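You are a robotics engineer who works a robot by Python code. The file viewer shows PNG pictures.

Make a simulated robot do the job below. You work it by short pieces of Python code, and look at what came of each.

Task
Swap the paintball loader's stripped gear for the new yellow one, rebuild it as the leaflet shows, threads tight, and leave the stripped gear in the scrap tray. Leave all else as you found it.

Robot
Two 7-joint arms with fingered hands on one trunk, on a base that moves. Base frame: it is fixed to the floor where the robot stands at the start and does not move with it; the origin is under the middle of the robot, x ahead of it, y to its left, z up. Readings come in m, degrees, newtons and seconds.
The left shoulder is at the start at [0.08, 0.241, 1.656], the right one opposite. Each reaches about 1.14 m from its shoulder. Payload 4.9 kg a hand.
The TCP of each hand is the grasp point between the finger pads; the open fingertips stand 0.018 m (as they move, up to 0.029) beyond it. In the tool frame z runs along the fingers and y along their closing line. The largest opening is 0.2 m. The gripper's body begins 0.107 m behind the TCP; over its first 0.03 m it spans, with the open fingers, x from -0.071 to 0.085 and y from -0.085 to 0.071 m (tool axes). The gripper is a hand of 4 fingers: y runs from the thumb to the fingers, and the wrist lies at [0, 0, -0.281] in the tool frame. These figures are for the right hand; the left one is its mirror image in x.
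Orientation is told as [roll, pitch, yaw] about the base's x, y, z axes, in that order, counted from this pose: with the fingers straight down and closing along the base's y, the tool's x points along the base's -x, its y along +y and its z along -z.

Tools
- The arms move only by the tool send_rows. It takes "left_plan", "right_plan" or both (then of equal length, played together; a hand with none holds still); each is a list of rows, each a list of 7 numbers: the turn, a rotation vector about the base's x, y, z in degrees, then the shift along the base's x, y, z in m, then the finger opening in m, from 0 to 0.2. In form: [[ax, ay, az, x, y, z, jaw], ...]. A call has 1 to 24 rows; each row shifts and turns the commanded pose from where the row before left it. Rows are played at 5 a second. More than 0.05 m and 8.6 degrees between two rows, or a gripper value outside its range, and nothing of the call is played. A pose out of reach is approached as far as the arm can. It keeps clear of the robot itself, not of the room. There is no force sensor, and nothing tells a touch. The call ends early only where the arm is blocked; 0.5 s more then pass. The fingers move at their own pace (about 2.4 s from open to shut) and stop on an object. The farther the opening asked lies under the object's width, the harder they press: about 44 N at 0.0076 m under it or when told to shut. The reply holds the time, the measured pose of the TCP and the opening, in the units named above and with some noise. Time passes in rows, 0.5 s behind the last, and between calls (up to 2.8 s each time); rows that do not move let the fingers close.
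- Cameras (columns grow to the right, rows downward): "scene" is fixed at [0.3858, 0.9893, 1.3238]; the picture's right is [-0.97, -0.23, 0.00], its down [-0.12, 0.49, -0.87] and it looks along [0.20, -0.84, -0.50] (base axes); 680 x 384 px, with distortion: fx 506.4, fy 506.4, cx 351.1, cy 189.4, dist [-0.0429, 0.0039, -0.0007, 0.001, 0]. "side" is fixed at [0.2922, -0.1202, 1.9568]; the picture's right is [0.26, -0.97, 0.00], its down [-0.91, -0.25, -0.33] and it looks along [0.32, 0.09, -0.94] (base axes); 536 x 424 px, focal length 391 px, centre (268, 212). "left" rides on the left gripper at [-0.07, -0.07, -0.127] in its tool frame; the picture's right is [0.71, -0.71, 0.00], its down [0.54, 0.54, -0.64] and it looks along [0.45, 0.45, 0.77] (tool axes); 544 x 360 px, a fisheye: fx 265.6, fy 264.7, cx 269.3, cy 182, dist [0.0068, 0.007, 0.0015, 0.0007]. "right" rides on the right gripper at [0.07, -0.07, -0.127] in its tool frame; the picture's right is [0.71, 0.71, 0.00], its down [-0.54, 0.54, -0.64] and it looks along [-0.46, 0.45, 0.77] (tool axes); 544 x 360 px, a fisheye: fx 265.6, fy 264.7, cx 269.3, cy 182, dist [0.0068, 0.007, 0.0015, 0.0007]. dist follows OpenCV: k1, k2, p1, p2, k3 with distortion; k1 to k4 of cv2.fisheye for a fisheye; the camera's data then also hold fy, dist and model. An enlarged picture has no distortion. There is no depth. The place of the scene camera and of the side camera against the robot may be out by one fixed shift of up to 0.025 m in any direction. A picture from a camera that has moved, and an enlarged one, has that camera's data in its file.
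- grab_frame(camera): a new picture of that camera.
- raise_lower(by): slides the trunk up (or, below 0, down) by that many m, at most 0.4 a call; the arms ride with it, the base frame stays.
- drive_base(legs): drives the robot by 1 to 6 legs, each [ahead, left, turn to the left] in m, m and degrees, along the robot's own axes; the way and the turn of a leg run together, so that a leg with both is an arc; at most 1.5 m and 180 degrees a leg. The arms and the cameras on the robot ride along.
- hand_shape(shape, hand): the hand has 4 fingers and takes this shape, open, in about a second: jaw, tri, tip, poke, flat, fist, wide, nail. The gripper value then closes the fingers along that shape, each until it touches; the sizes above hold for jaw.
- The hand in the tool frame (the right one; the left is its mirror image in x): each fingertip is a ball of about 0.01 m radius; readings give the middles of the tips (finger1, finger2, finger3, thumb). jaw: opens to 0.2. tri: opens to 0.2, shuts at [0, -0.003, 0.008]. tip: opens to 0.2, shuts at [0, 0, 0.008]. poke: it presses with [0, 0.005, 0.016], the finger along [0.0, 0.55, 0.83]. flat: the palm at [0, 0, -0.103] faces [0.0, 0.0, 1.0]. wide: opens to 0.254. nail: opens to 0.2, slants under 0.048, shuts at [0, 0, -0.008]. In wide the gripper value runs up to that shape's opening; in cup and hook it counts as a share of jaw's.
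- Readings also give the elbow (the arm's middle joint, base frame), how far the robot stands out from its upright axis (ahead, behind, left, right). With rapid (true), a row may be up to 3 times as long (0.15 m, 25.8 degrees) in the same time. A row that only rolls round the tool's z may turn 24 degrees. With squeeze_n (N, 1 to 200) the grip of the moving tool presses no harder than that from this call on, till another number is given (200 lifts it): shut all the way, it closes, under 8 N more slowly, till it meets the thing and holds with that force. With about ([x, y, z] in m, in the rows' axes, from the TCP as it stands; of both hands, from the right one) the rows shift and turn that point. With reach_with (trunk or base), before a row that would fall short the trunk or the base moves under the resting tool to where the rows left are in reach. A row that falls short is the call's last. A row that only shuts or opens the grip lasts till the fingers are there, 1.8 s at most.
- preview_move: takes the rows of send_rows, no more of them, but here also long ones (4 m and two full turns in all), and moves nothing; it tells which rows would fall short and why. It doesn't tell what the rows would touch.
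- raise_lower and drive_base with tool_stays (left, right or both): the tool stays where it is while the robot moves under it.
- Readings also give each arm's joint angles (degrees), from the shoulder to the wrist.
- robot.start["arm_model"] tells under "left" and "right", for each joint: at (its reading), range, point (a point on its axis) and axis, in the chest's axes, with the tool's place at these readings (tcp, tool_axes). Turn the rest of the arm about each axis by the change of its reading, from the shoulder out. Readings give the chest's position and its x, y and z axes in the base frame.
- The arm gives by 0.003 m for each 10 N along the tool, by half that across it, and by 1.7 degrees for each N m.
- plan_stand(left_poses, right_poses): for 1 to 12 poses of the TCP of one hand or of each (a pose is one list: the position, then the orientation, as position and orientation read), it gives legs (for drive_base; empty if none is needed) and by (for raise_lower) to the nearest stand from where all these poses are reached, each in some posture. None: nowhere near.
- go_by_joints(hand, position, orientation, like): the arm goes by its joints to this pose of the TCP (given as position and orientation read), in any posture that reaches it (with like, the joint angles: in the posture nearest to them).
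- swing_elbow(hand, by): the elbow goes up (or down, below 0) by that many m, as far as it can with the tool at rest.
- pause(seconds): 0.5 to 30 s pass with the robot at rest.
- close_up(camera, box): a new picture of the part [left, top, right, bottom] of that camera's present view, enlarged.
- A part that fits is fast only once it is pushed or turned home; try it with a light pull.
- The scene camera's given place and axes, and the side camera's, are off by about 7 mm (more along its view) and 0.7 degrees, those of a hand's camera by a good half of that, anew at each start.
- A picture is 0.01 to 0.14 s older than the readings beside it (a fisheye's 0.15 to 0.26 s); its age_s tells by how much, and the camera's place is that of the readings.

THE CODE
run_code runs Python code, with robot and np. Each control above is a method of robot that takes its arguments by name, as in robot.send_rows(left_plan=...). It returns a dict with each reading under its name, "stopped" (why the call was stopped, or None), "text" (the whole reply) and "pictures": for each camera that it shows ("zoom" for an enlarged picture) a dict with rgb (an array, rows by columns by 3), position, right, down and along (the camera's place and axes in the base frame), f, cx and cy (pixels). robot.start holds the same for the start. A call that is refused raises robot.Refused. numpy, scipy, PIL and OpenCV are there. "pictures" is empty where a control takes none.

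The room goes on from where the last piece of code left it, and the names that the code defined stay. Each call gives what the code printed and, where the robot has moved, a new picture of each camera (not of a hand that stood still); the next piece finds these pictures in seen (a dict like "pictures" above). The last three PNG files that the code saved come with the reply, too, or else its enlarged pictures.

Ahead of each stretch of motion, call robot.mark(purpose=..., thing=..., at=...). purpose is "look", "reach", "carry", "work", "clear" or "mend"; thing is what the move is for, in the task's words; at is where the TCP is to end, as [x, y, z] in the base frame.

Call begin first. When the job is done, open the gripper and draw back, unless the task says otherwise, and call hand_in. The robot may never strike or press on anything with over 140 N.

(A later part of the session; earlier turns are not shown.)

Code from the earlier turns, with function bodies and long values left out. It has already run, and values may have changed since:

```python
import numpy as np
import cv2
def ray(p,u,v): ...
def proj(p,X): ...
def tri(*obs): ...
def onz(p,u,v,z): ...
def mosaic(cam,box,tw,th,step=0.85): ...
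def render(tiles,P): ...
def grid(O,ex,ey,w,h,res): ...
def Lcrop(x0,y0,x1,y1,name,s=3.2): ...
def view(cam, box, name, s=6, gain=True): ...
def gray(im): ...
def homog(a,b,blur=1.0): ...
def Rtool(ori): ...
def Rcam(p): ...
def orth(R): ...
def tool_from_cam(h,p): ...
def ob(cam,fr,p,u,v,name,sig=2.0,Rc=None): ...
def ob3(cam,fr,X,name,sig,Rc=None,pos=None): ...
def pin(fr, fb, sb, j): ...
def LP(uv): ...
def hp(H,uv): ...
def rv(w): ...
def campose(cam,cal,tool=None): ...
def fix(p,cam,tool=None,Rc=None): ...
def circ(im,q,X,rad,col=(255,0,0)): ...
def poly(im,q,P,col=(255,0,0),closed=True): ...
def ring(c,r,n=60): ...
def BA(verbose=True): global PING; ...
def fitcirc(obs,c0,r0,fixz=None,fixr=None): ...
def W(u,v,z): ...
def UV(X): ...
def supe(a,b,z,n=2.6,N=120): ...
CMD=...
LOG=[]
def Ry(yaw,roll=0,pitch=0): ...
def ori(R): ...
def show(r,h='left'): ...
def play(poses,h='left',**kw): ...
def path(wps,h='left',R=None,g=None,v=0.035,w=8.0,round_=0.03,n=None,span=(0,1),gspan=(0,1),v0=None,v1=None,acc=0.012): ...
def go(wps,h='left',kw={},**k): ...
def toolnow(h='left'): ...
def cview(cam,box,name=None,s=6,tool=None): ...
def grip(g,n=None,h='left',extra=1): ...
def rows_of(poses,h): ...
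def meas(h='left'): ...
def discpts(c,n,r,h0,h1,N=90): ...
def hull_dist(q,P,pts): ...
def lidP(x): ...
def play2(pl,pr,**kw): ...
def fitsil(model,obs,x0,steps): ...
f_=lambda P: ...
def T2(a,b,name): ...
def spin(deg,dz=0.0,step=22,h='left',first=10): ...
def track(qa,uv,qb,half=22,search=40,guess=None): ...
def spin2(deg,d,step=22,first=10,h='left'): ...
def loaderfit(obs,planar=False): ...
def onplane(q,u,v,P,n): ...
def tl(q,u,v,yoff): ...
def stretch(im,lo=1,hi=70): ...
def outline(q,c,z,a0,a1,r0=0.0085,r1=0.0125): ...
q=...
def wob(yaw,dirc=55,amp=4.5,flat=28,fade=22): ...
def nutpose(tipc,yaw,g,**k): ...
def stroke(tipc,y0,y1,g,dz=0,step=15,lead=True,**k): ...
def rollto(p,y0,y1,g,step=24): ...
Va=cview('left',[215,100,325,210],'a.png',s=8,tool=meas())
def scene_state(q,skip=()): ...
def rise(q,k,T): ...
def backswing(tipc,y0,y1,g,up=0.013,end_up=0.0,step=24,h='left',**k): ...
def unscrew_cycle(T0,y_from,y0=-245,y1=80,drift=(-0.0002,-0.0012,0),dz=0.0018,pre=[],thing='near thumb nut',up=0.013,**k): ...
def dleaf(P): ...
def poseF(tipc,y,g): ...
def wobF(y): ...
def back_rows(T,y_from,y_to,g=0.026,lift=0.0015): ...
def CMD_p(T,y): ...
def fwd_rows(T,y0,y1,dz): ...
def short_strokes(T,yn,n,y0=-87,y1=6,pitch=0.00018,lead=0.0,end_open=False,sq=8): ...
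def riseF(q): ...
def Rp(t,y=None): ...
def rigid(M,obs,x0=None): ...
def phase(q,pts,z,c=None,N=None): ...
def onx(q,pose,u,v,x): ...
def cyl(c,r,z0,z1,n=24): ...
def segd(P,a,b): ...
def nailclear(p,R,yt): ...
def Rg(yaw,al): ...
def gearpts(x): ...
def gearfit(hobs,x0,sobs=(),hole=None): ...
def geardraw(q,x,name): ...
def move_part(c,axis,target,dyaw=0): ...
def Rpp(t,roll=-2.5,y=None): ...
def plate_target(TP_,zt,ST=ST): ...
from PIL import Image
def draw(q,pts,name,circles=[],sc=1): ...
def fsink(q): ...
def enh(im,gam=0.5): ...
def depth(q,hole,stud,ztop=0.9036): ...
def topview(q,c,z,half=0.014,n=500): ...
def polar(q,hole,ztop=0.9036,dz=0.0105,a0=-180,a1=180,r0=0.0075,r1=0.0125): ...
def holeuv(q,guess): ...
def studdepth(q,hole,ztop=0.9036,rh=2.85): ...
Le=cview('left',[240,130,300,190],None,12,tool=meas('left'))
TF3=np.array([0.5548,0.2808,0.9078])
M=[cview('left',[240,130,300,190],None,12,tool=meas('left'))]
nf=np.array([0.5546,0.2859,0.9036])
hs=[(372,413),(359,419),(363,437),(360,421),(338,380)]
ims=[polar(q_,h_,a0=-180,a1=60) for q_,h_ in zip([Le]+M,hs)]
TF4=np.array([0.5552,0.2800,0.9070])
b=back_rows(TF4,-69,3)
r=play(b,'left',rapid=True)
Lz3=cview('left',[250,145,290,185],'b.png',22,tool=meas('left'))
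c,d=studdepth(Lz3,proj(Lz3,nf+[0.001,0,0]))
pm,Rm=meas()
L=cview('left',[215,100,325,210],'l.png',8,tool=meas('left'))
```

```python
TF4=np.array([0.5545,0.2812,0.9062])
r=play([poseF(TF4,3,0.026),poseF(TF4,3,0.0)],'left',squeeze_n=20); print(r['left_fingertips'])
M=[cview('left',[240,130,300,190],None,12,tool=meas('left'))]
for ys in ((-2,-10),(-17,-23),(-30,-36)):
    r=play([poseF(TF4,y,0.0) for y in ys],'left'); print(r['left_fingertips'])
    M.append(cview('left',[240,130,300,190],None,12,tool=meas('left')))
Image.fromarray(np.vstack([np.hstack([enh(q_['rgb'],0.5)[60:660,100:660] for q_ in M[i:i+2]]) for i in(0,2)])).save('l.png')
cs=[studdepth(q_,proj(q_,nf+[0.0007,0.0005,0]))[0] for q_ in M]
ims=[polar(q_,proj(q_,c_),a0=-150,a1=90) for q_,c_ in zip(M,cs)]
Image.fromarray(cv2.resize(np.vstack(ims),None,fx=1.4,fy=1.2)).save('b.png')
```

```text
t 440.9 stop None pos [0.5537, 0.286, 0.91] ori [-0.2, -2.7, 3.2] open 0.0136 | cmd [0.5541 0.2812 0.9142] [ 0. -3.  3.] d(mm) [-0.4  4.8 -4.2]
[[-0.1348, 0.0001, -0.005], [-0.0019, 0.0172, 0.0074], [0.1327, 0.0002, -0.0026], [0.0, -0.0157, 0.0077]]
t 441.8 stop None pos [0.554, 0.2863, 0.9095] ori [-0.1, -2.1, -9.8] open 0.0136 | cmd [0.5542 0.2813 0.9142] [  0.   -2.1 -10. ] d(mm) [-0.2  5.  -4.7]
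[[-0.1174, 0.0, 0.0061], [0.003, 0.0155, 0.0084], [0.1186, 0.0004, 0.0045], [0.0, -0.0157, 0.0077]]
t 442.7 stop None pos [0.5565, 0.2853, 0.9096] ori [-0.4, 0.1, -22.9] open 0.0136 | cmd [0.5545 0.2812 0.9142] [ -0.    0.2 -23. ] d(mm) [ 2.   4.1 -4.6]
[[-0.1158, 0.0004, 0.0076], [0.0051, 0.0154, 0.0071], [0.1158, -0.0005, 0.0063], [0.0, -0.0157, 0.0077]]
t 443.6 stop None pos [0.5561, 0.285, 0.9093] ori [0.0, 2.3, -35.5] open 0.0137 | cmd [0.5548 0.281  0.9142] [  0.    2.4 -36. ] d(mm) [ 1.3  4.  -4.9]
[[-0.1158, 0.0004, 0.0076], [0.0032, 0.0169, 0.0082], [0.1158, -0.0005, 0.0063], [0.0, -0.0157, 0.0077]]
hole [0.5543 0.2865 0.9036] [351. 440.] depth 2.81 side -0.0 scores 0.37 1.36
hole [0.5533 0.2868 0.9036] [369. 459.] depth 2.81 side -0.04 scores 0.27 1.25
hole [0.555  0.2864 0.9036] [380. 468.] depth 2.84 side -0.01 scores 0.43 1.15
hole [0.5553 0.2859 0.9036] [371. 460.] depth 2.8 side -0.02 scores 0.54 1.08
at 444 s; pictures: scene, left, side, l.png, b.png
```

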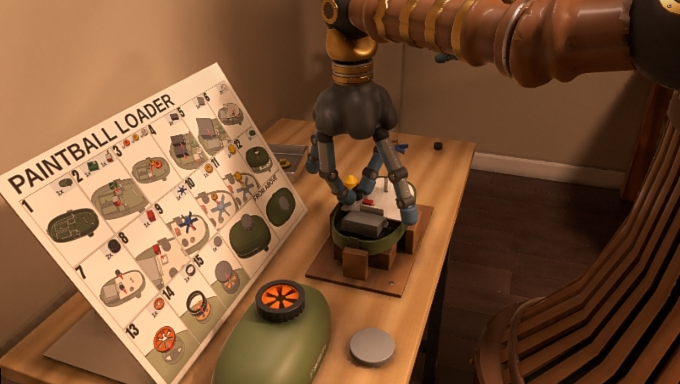

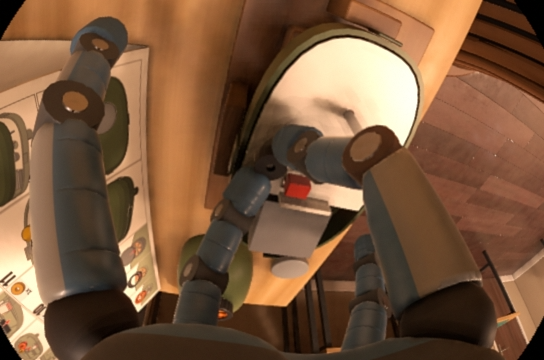

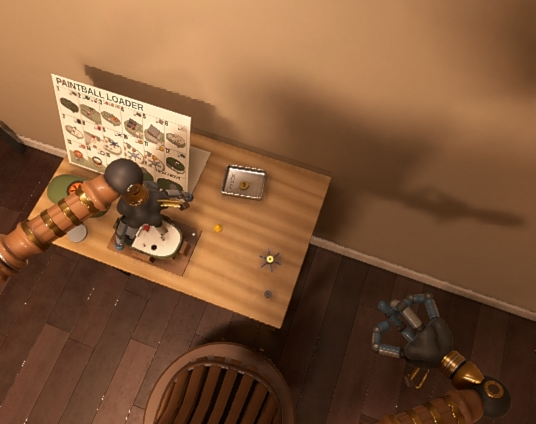

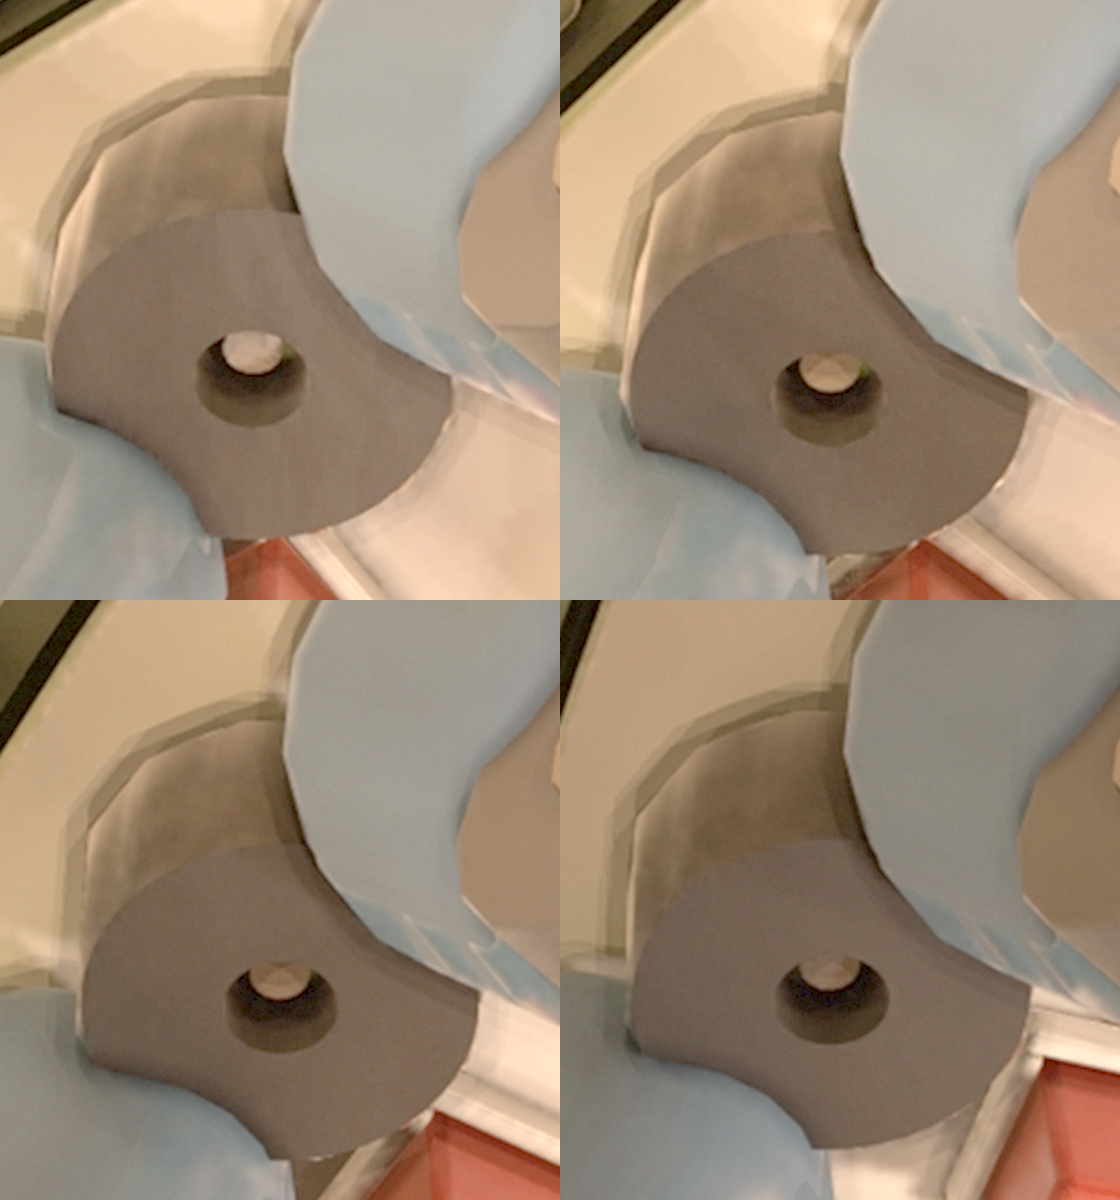

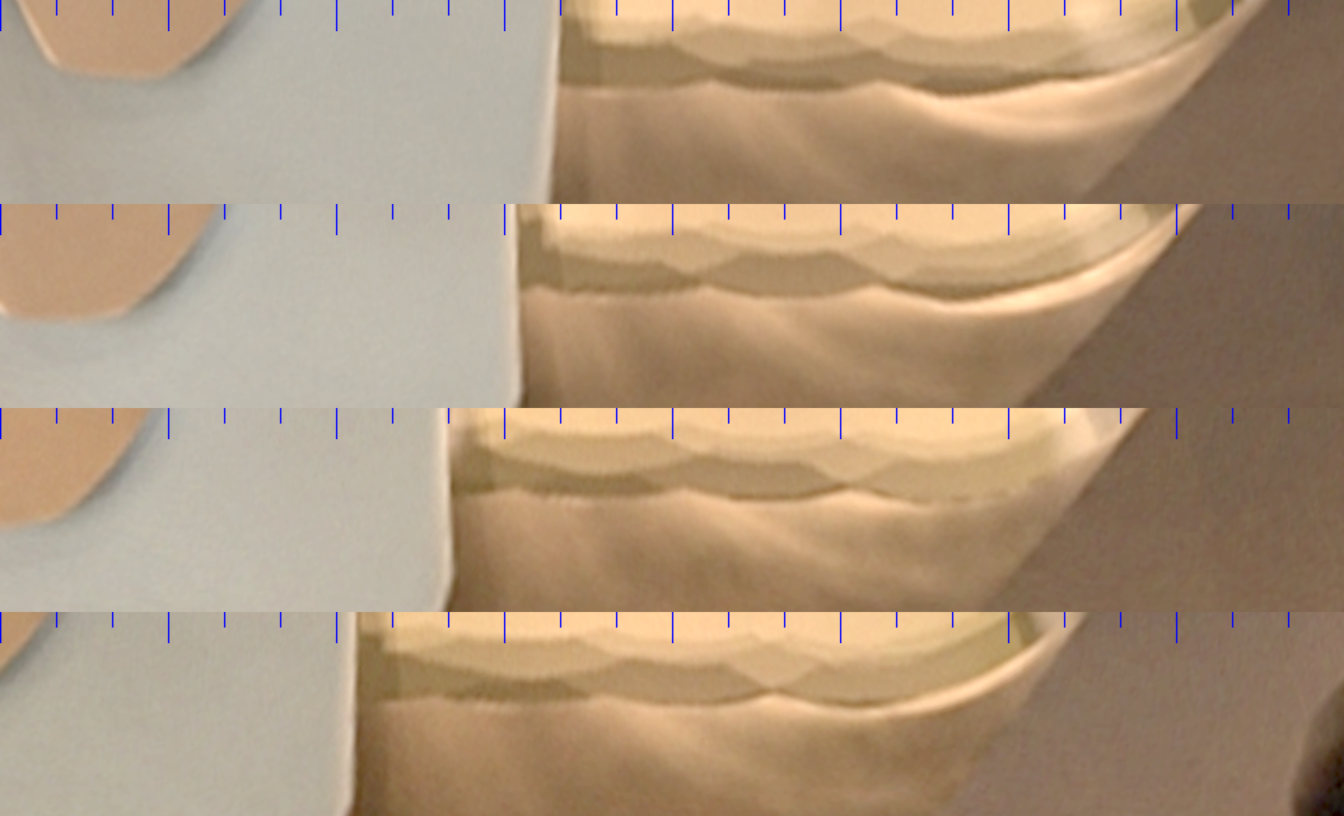

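```python
studdepth(L,(432,540)); studdepth(Va,(444,452))
Ln=cview('left',[215,100,325,210],None,8,tool=meas('left')); studdepth(Ln,proj(Ln,cs[-1]))
def crop(q,c,hw=0.0045):
    u=proj(q,c); k=q['f']/np.linalg.norm(c-q['position']); w=int(hw*k)
    return enh(cv2.resize(cv2.getRectSubPix(q['rgb'],(2*w,2*w),tuple(map(float,u))),(450,450),interpolation=cv2.INTER_CUBIC),0.6)
Image.fromarray(np.hstack([crop(Va,onz(Va,444,452,0.9036)),crop(L,onz(L,432,540,0.9036)),crop(Ln,cs[-1])])).save('l.png')
for q_,c_ in ((Va,onz(Va,444,452,0.9036)),(L,onz(L,432,540,0.9036)),(Ln,cs[-1])):
    v=c_-q_['position']; print(np.degrees(np.arctan2(np.hypot(*v[:2]),-v[2])))
for h,c,r_ in LOG:
    if h=='left' and 100<r_['time_s']<200 and c['p'][2]<0.925:
        print(r_['time_s'],c['p'],ori(c['R']).round(0),c['g'],r_['left_opening'],r_['left_fingertips'][1],r_['left_fingertips'][3],[l for l in r_['text'].split('\n') if 'squee' in l or ' N' in l])
```

```text
hole [0.5563 0.2863 0.9036] [430. 541.] depth 2.72 side -0.03 scores 0.33 1.36
hole [0.4836 0.2919 0.9036] [444. 452.] depth 2.94 side 0.01 scores 0.56 0.84
hole [0.5553 0.2859 0.9036] [448. 547.] depth 2.79 side -0.02 scores 0.54 1.16
34.957636446724344
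34.966423956658026
38.8271599257921
102.0 [0.485  0.2915 0.9097] [  0.   0. 174.] 0.03 0.0313 [0.0001, 0.0216, 0.0072] [0.0, -0.0243, 0.0068] []
103.7 [0.485  0.2915 0.9097] [  0.   0. 174.] 0.0 0.0172 [0.0005, 0.0171, 0.0086] [-0.0002, -0.0163, 0.0065] []
105.0 [0.485  0.2915 0.91  ] [   0.    0. -136.] 0.0 0.0169 [-0.0055, 0.0175, 0.0068] [-0.0009, -0.0161, 0.0076] []
106.1 [0.485  0.2915 0.91  ] [   0.    0. -136.] 0.0148 0.0168 [-0.0028, 0.0173, 0.0084] [-0.0009, -0.0161, 0.0076] []
108.6 [0.4855 0.2915 0.911 ] [  0.   0. -30.] 0.0148 0.0168 [0.0052, 0.0136, 0.0059] [0.0003, -0.0168, 0.0071] []
111.8 [0.4855 0.2915 0.924 ] [  0.   0. 125.] 0.028 0.0282 [0.0014, 0.0234, 0.0077] [0.0004, -0.024, 0.0083] []
112.9 [0.4854 0.2901 0.9108] [  0.   0. 125.] 0.025 0.0256 [0.0001, 0.0234, 0.0084] [-0.0005, -0.0229, 0.0083] []
114.2 [0.4854 0.2901 0.9108] [  0.   0. 125.] 0.0 0.0152 [-0.0002, 0.0172, 0.008] [-0.0003, -0.0174, 0.0084] []
116.9 [0.4854 0.2899 0.911 ] [  0.   1. -80.] 0.0 0.0142 [-0.0018, 0.0177, 0.0083] [-0.0002, -0.0163, 0.0077] []
119.5 [0.4855 0.2895 0.9108] [ 0. -4. 72.] 0.0 0.0155 [-0.0017, 0.0172, 0.008] [-0.0003, -0.0168, 0.0078] []
120.2 [0.4855 0.2895 0.9138] [ 0. -4. 72.] 0.0 0.015 [-0.0013, 0.017, 0.008] [-0.0003, -0.0168, 0.0078] []
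125.3 [0.4854 0.2897 0.9115] [  0.   0. 115.] 0.027 0.0272 [0.0004, 0.0239, 0.0082] [0.0005, -0.0234, 0.0081] []
126.5 [0.4857 0.2908 0.912 ] [  0.   0. 115.] 0.0 0.025 [-0.0004, 0.0184, 0.0048] [0.0001, -0.0174, 0.0065] []
126.9 [0.4857 0.2908 0.912 ] [  0.   0. 115.] 0.0 0.025 [-0.0004, 0.0184, 0.0048] [0.0001, -0.0174, 0.0065] []
131.3 [0.4854 0.289  0.9138] [ 0. -4. 80.] 0.0 0.022 [-0.0004, 0.0184, 0.0048] [0.0001, -0.0174, 0.0065] []
132.1 [0.4854 0.289  0.9168] [ 0. -4. 80.] 0.0 0.022 [-0.0004, 0.0184, 0.0048] [-0.0004, -0.0177, 0.0073] []
138.0 [0.4857 0.2906 0.9122] [  0.   0. 115.] 0.0 0.0191 [0.0003, 0.0171, 0.0064] [-0.0004, -0.0177, 0.0073] []
142.5 [0.4854 0.2888 0.9142] [ 0. -4. 80.] 0.0 0.0187 [0.0009, 0.0177, 0.0072] [-0.0004, -0.0177, 0.0073] []
143.2 [0.4854 0.2888 0.9167] [ 0. -4. 80.] 0.0 0.0186 [0.0012, 0.0183, 0.0075] [-0.0004, -0.0179, 0.0073] []
149.1 [0.4855 0.2898 0.912 ] [  0.   0. 115.] 0.0 0.0184 [0.0004, 0.0169, 0.0063] [0.0004, -0.0166, 0.0069] []
153.6 [0.4854 0.2882 0.9145] [ 0. -4. 80.] 0.0 0.0184 [0.0004, 0.0169, 0.0063] [0.0004, -0.0166, 0.0069] []
159.4 [0.4855 0.2895 0.9125] [  0.   0. 115.] 0.0 0.0177 [0.0006, 0.0181, 0.0073] [-0.0004, -0.0168, 0.0089] []
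163.9 [0.4854 0.2886 0.915 ] [ 0. -4. 80.] 0.0 0.0168 [0.0, 0.017, 0.0067] [-0.0004, -0.0168, 0.0089] []
169.4 [ 0.452  -0.08    0.8418] [  0.   0. -40.] 0.0 0.0172 [0.0007, 0.0184, 0.0073] [-0.0001, -0.017, 0.0078] []
170.9 [ 0.452  -0.08    0.8418] [  0.   0. -40.] 0.03 0.0317 [-0.0001, 0.0248, 0.0083] [-0.0003, -0.0274, 0.0089] []
175.5 [0.5566 0.2826 0.9135] [  0.   4. -86.] 0.026 0.0263 [-0.0007, 0.0227, 0.0075] [0.0004, -0.0228, 0.0083] []
177.0 [0.5564 0.283  0.913 ] [  0.   4. -86.] 0.0 0.018 [-0.0015, 0.0168, 0.0072] [-0.0003, -0.0169, 0.0075] []
179.9 [0.556  0.2836 0.913 ] [-0. -3.  1.] 0.0 0.0175 [-0.0005, 0.0174, 0.007] [-0.0003, -0.0169, 0.0075] []
187.2 [0.556  0.2836 0.9133] [ 0. -3.  6.] 0.0 0.0182 [-0.0006, 0.0187, 0.007] [-0.0003, -0.0169, 0.0075] []
191.1 [0.556  0.2836 0.9135] [ 0. -3.  6.] 0.0 0.0189 [-0.0006, 0.0187, 0.007] [0.0002, -0.0169, 0.0068] []
193.2 [0.5564 0.283  0.9135] [ -0.   4. -87.] 0.026 0.0248 [0.0018, 0.02, 0.0073] [0.0005, -0.0219, 0.0083] []
195.1 [0.5563 0.2838 0.9146] [ 0. -3.  6.] 0.0 0.017 [0.0003, 0.0181, 0.0079] [0.0002, -0.016, 0.008] []
at 444 s; pictures: l.png
```

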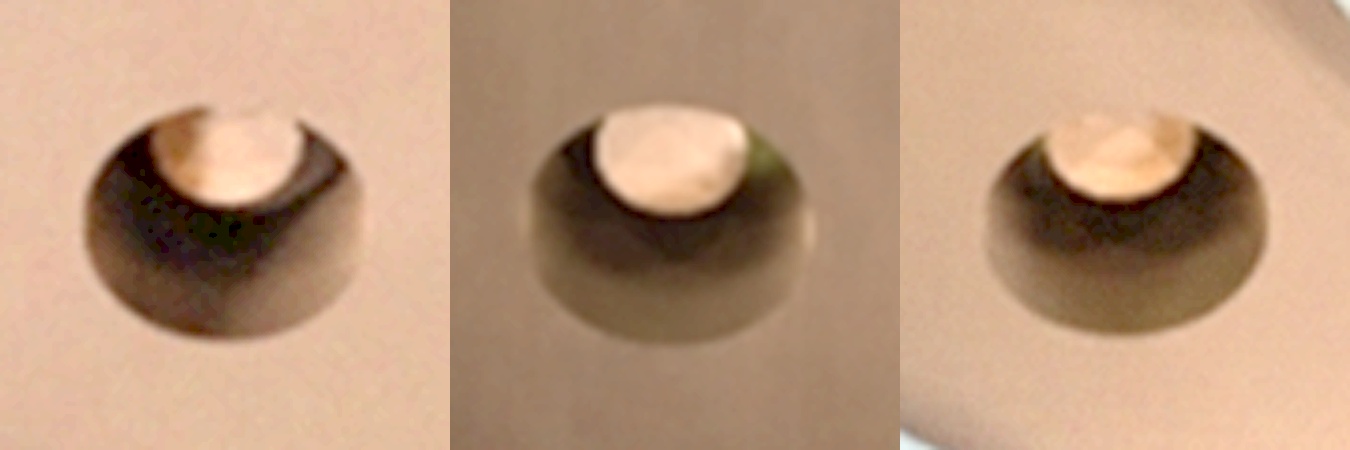

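```python
u=proj(q,[0.4838,0.292,0.9036]); print(u)
Image.fromarray(enh(q['rgb'],0.6)).save('l.png')
for du in ((0,0),(8,0),(-8,0),(0,8),(0,-8)): studdepth(q,u+np.array(du))
```

```text
[432.2   529.895]
hole [0.4841 0.292  0.9036] [432. 533.] depth 0.83 side 0.14 scores 0.11 1.0
hole [0.4856 0.2921 0.9036] [434. 549.] depth 2.82 side 0.02 scores 0.42 1.0
hole [0.4856 0.2921 0.9036] [434. 549.] depth 2.83 side 0.01 scores 0.42 1.0
hole [0.4856 0.2921 0.9036] [434. 549.] depth 2.82 side 0.02 scores 0.42 1.0
hole [0.4856 0.2921 0.9036] [434. 549.] depth 2.82 side 0.02 scores 0.42 1.0
at 444 s; pictures: l.png
```

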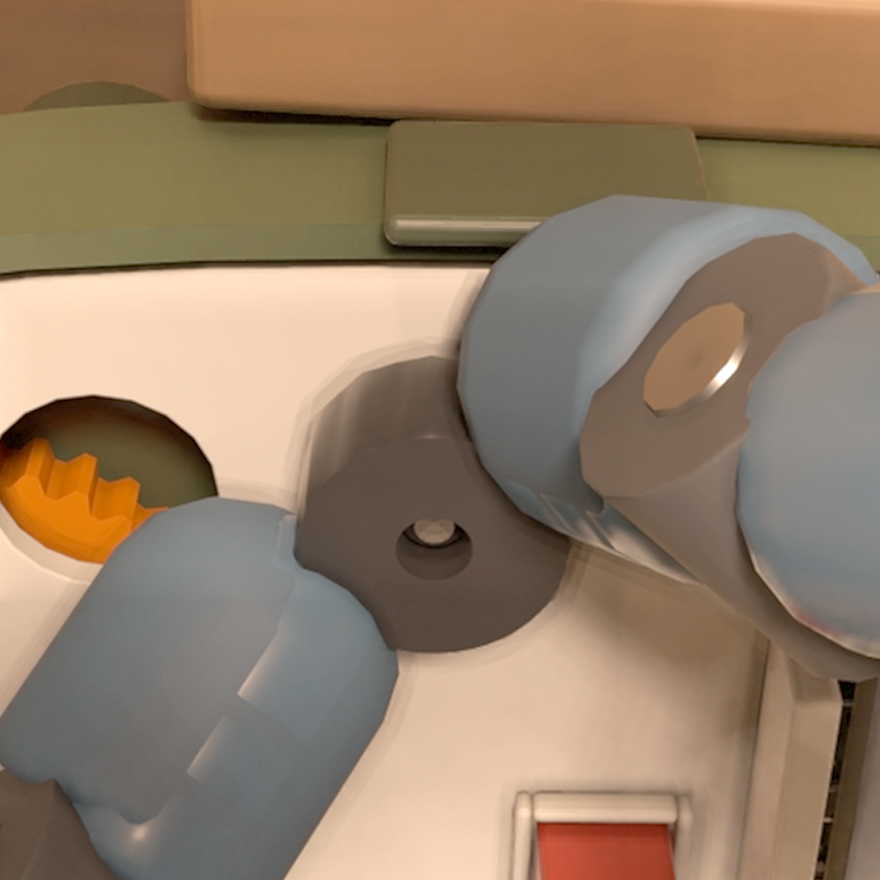

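```python
M2=[M[-1]]
for ys in ((-41,-46),(-51,-56)):
    r=play([poseF(TF4,y,0.0) for y in ys],'left'); print(r['left_fingertips'])
    M2.append(cview('left',[240,130,300,190],None,12,tool=meas('left')))
cs=[studdepth(q_,(371,460))[0] for q_ in M2]
ims=[polar(q_,proj(q_,c_),a0=-180,a1=60) for q_,c_ in zip(M2,cs)]
Image.fromarray(cv2.resize(np.vstack(ims),None,fx=1.4,fy=1.2)).save('b.png')
Image.fromarray(np.hstack([enh(q_['rgb'],0.5)[60:660,100:660] for q_ in M2])).save('l.png')
A=cview('scene',[330,160,440,260],'a.png',10)
```

```text
t 444.5 stop None pos [0.556, 0.2853, 0.9091] ori [-0.2, 3.9, -45.6] open 0.0136 | cmd [0.5549 0.2808 0.9142] [  0.   4. -46.] d(mm) [ 1.1  4.5 -5.1]
[[-0.1158, 0.0004, 0.0076], [0.0022, 0.0158, 0.008], [0.1158, -0.0005, 0.0063], [0.0, -0.0157, 0.0077]]
t 445.4 stop None pos [0.5544, 0.2856, 0.9105] ori [-0.2, 4.0, -55.5] open 0.0135 | cmd [0.5548 0.2807 0.9142] [  0.   4. -56.] d(mm) [-0.4  4.9 -3.7]
[[-0.1158, 0.0004, 0.0076], [0.0017, 0.016, 0.0077], [0.1158, -0.0005, 0.0063], [0.0, -0.0157, 0.0077]]
hole [0.5553 0.2859 0.9036] [371. 460.] depth 2.8 side -0.02 scores 0.54 1.08
hole [0.5554 0.2858 0.9036] [368. 452.] depth 2.79 side 0.0 scores 0.55 1.06
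hole [0.554  0.2874 0.9036] [368. 453.] depth 2.79 side -0.01 scores 0.55 0.97
at 445 s; pictures: scene, left, side, b.png, l.png, a.png
```

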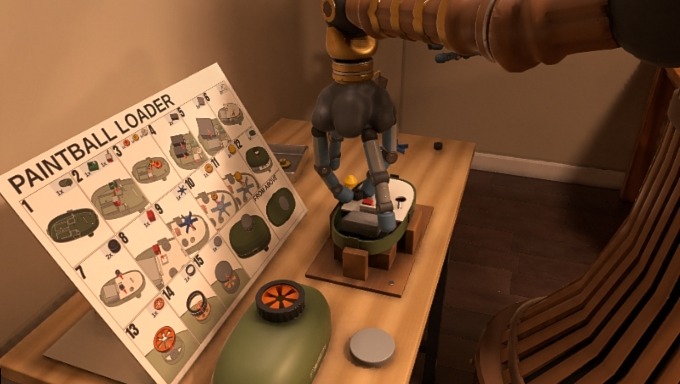

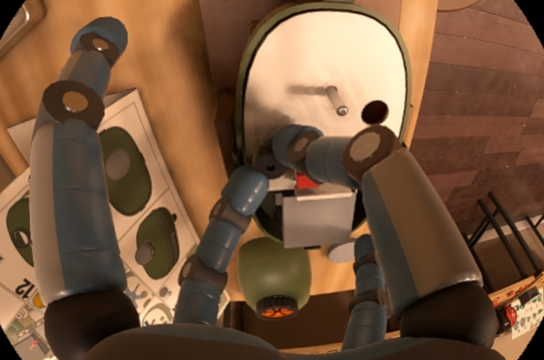

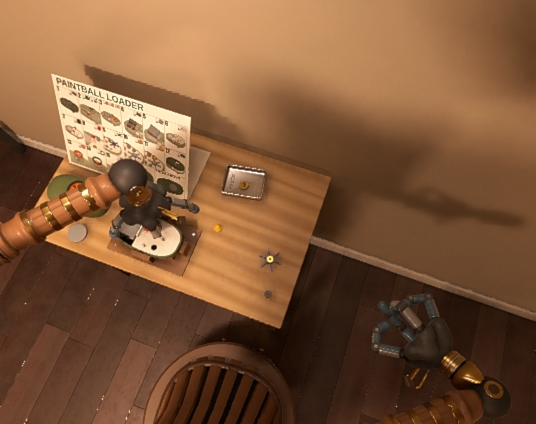

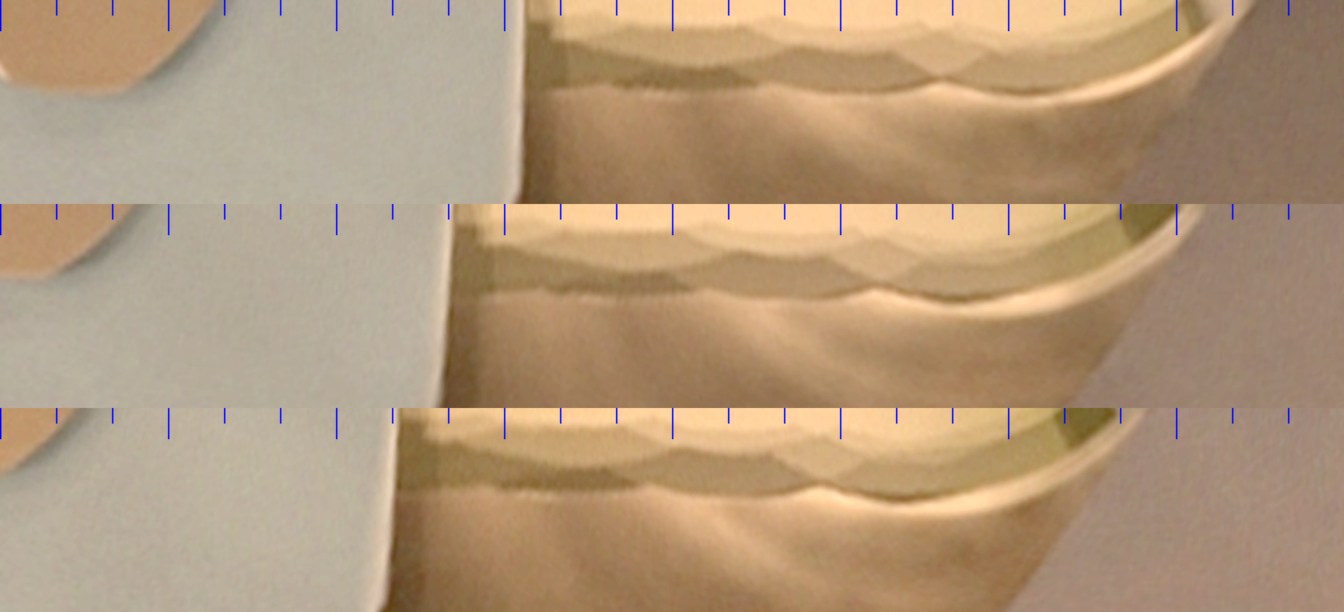

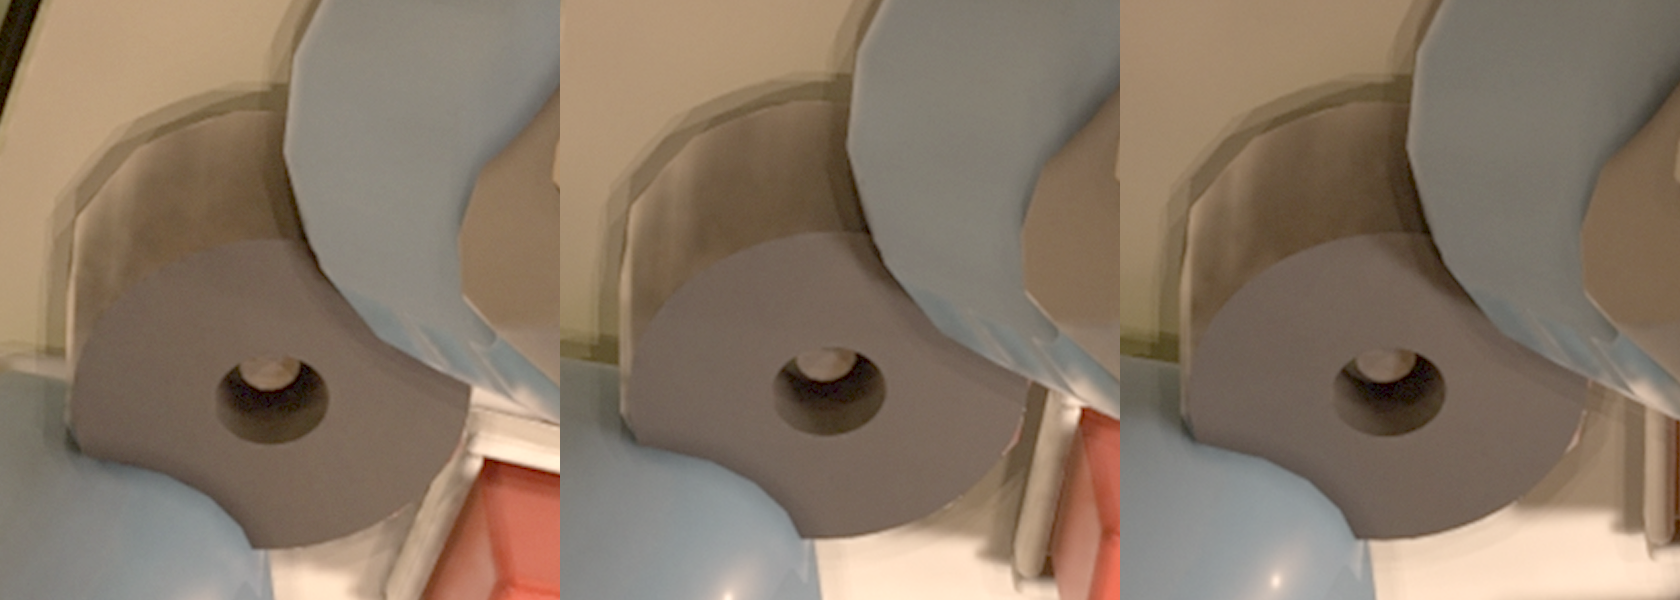

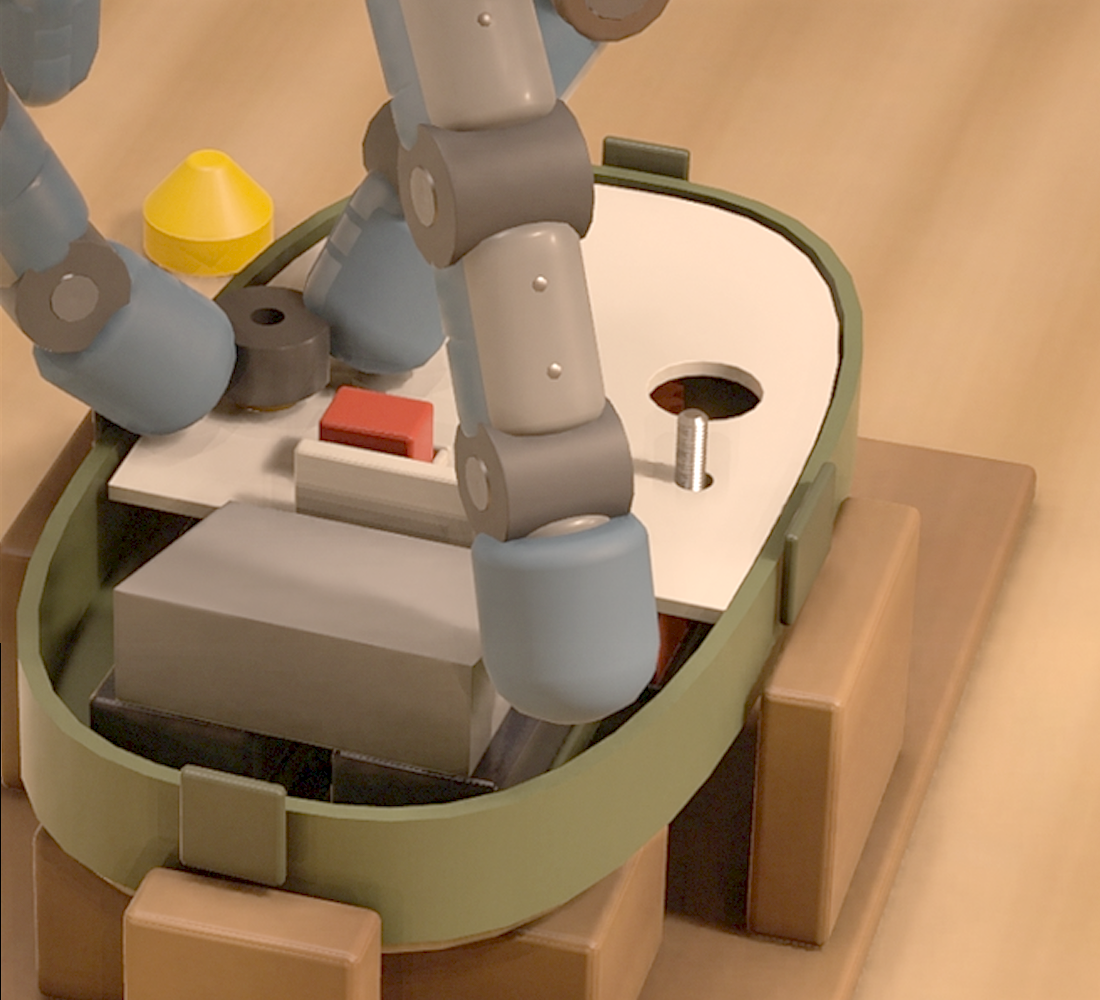

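```python
robot.mark(purpose='clear',thing='far thumb nut',at=[0.554,0.284,0.95])
p0=CMD['left']['p'].copy()
first=[(p0,CMD['left']['R'],0.028)]
play(first,'left')
robot.mark(purpose='reach',thing='near thumb nut',at=[0.4502,-0.0767,0.842])
r=go([(p0[0],p0[1],0.955),(0.47,-0.02,0.94),(0.4495,-0.0805,0.895),(0.4495,-0.0805,0.858)],R=Ry(-40),g=0.03,span=(0.2,0.7),v=0.042)
A5=cview('scene',[330,160,440,260],'a.png',10)
L=cview('left',[215,100,325,210],'l.png',8,tool=meas('left'))
S=cview('scene',[413,125,463,165],'b.png',20)
```

```text
t 446.9 stop None pos [0.5545, 0.2857, 0.9101] ori [-0.1, 4.1, -55.6] open 0.0316 | cmd [0.5548 0.2807 0.9142] [  0.   4. -56.] d(mm) [-0.3  5.  -4.1]
t 450.7 stop None pos [0.4498, -0.0761, 0.8537] ori [-0.3, 0.1, -40.0] open 0.0302 | cmd [ 0.4495 -0.0805  0.858 ] [  0.   0. -40.] d(mm) [ 0.3  4.4 -4.3]
at 451 s; pictures: scene, left, side, a.png, l.png, b.png
```

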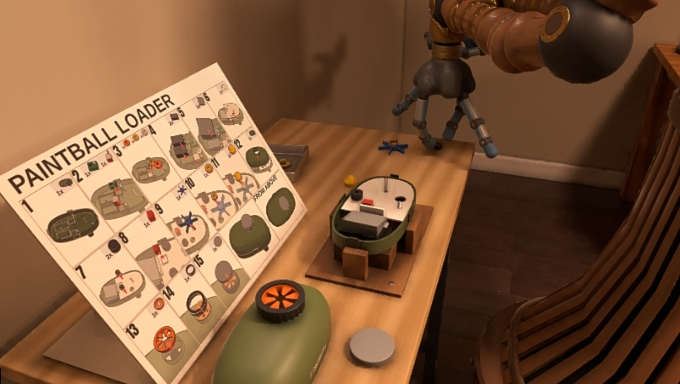

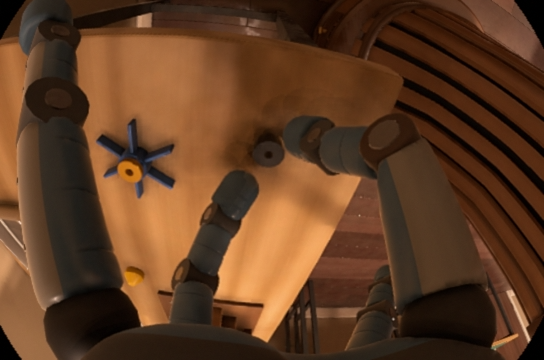

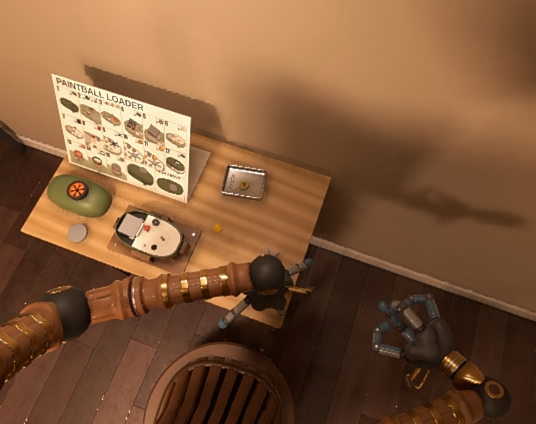

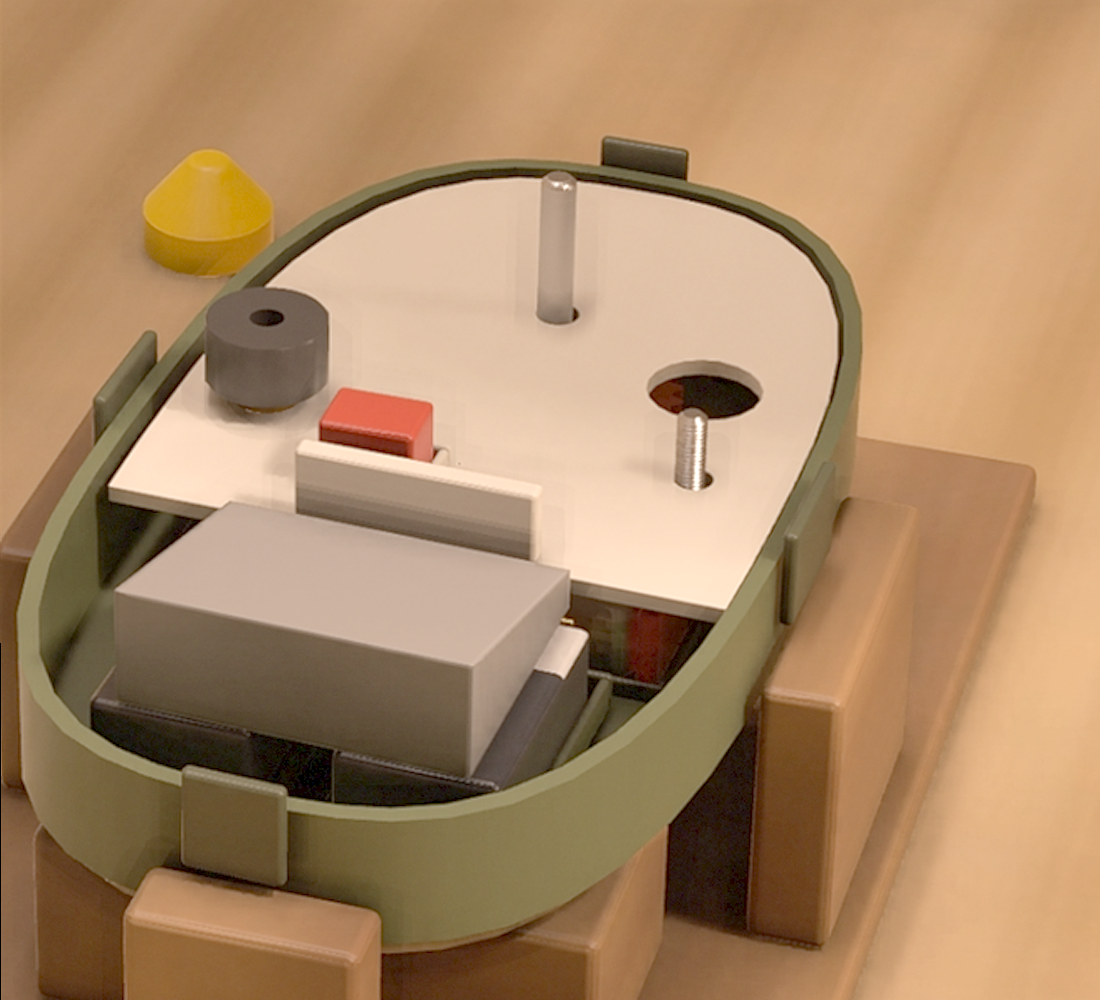

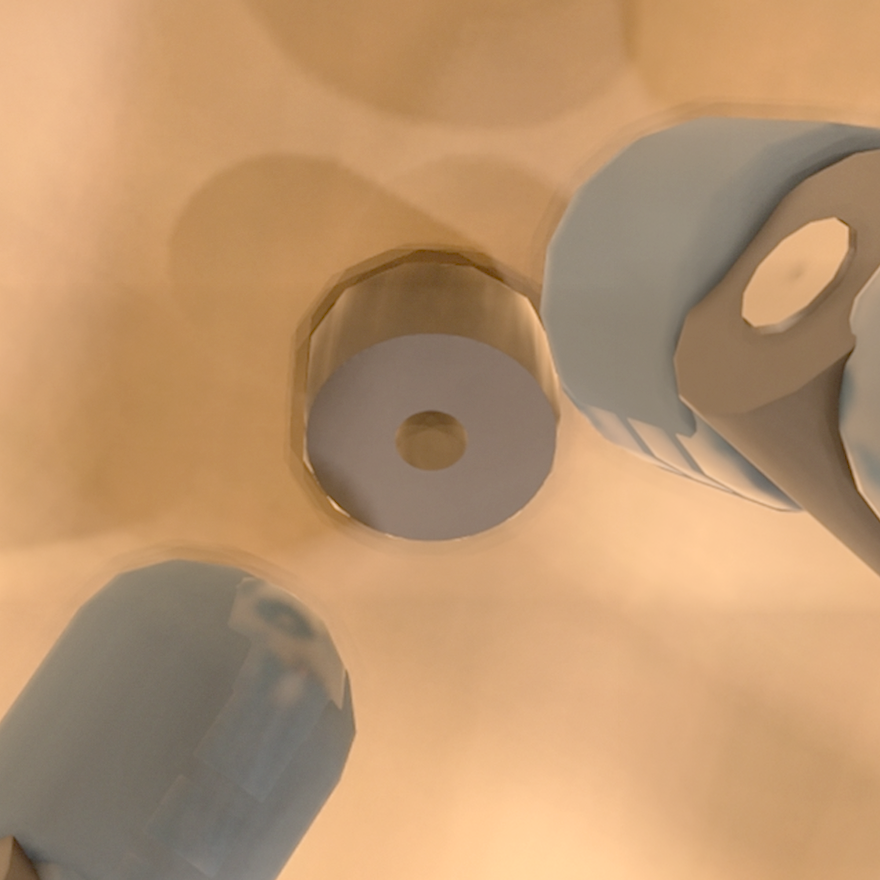

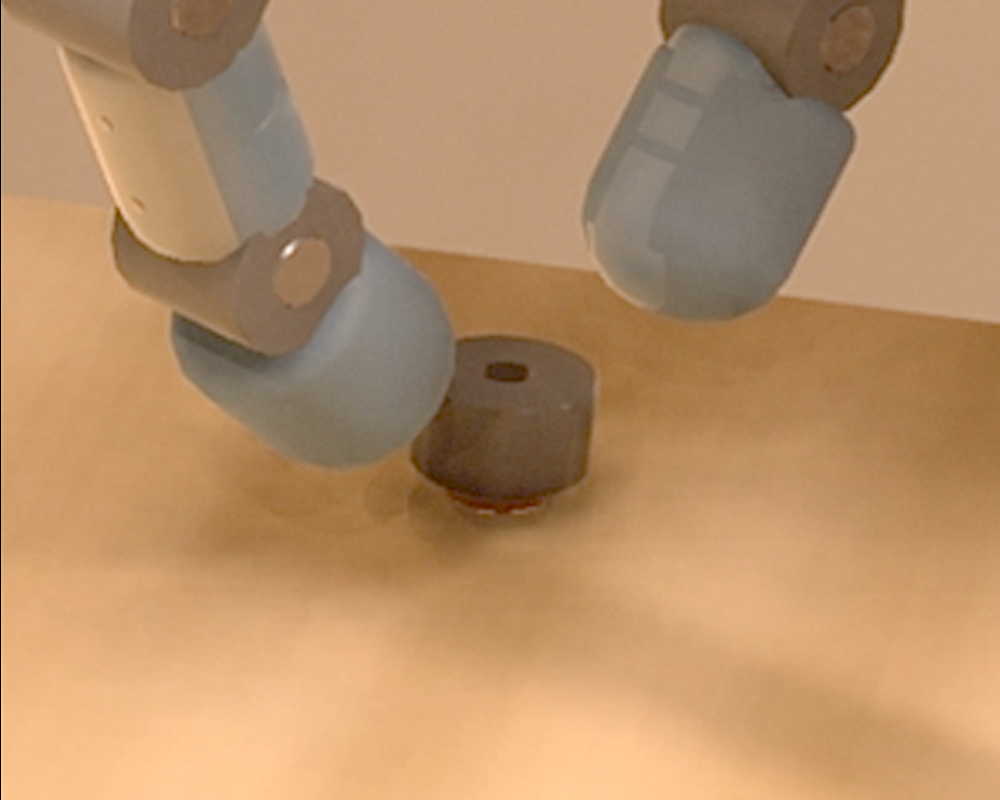

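```python
n2,e=tri((S,506,371),(L,431,440)); pm,Rm=meas(); print(n2,e,'in tool',Rm.T@(n2-pm))
Rn=CMD['left']['R']; d=n2+[0,0,0.005]-pm; P=CMD['left']['p']+d; print(d,P)
c0=CMD['left']['p'].copy()
ps=[(np.array([c0[0]+d[0]*f,c0[1]+d[1]*f,c0[2]+d[2]*fz]),Rn,0.03) for f,fz in ((0.8,0.4),(1,0.8),(1,1))]+[(P,Rn,0.0)]
r=play(ps,'left',squeeze_n=8); print(r['left_fingertips'])
L=cview('left',[215,100,325,210],'l.png',8,tool=meas('left'))
S=cview('scene',[413,125,463,165],'b.png',20)
```

```text
[ 0.45   -0.077   0.8363] [0.0005, 0.0005] in tool [-0.0008 -0.0004  0.0174]
[ 0.0002 -0.0009 -0.0124] [ 0.4497 -0.0814  0.8456]
t 453.1 stop None pos [0.4501, -0.0767, 0.8422] ori [-0.2, 0.1, -40.0] open 0.0182 | cmd [ 0.4497 -0.0814  0.8456] [  0.   0. -40.] d(mm) [ 0.4  4.7 -3.4]
[[-0.1331, 0.0, -0.0025], [0.0003, 0.0167, 0.0083], [0.1314, -0.0005, -0.0015], [-0.0004, -0.0185, 0.0066]]
at 453 s; pictures: scene, left, side, l.png, b.png
```

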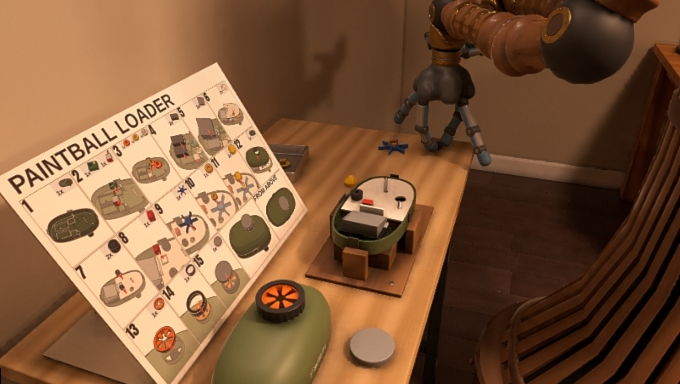

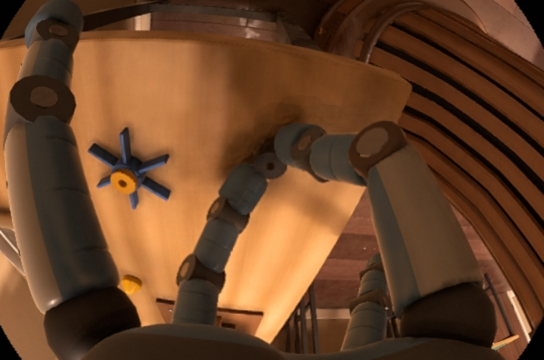

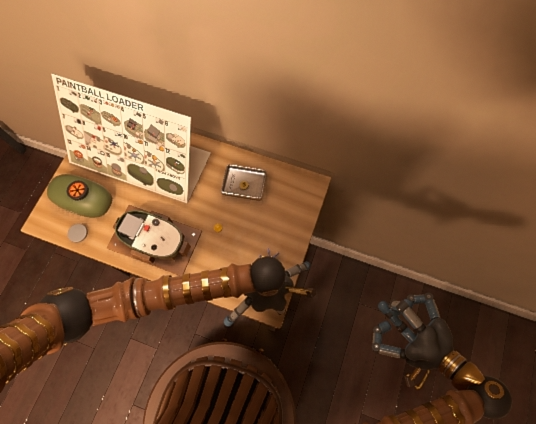

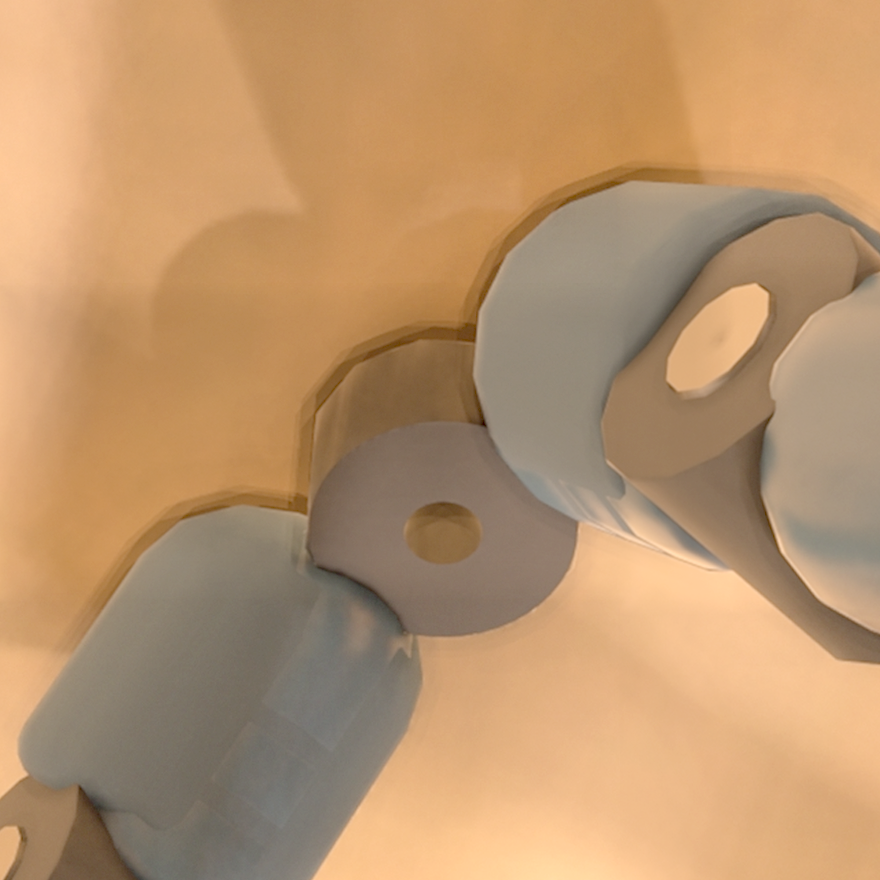

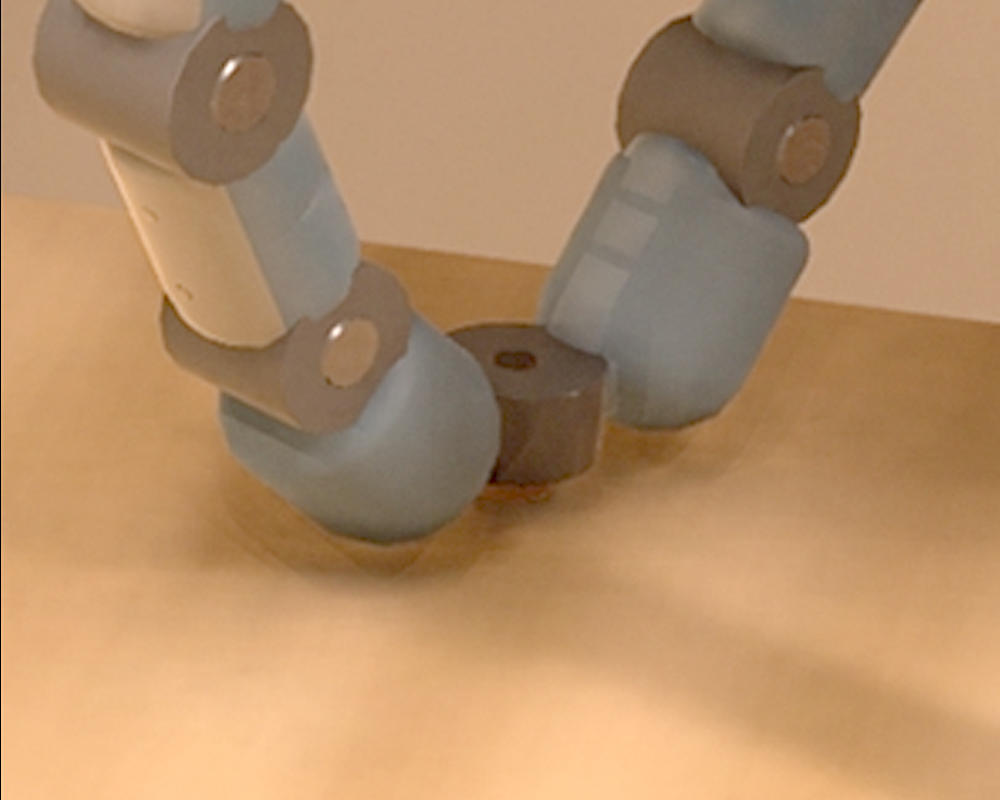

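```python
ns=onz(A5,692,414,0.901); print(ns)
robot.mark(purpose='carry',thing='near thumb nut',at=[float(ns[0]),float(ns[1]),0.912])
x,y=ns[0]-0.001,ns[1]-0.0035
r=go([(0.4497,-0.079,0.90),(0.47,0.12,0.96),(x,y,0.96),(x,y,0.9285)],R=Ry(-22),span=(0.2,0.8),v=0.042,v1=0.003)
L=cview('left',[215,100,325,210],'l.png',8,tool=meas('left'))
S=cview('scene',[375,172,425,217],'a.png',20)
print(r['left_fingertips'])
```

```text
[0.4831 0.2951 0.901 ]
t 456.9 stop None pos [0.482, 0.2971, 0.9232] ori [-0.2, 0.1, -21.9] open 0.0182 | cmd [0.4821 0.2916 0.9285] [  0.   0. -22.] d(mm) [-0.1  5.5 -5.3]
[[-0.116, 0.0006, 0.0055], [0.0007, 0.0161, 0.0076], [0.1148, -0.0001, 0.0058], [-0.0004, -0.0185, 0.0066]]
at 457 s; pictures: scene, left, side, l.png, a.png
```

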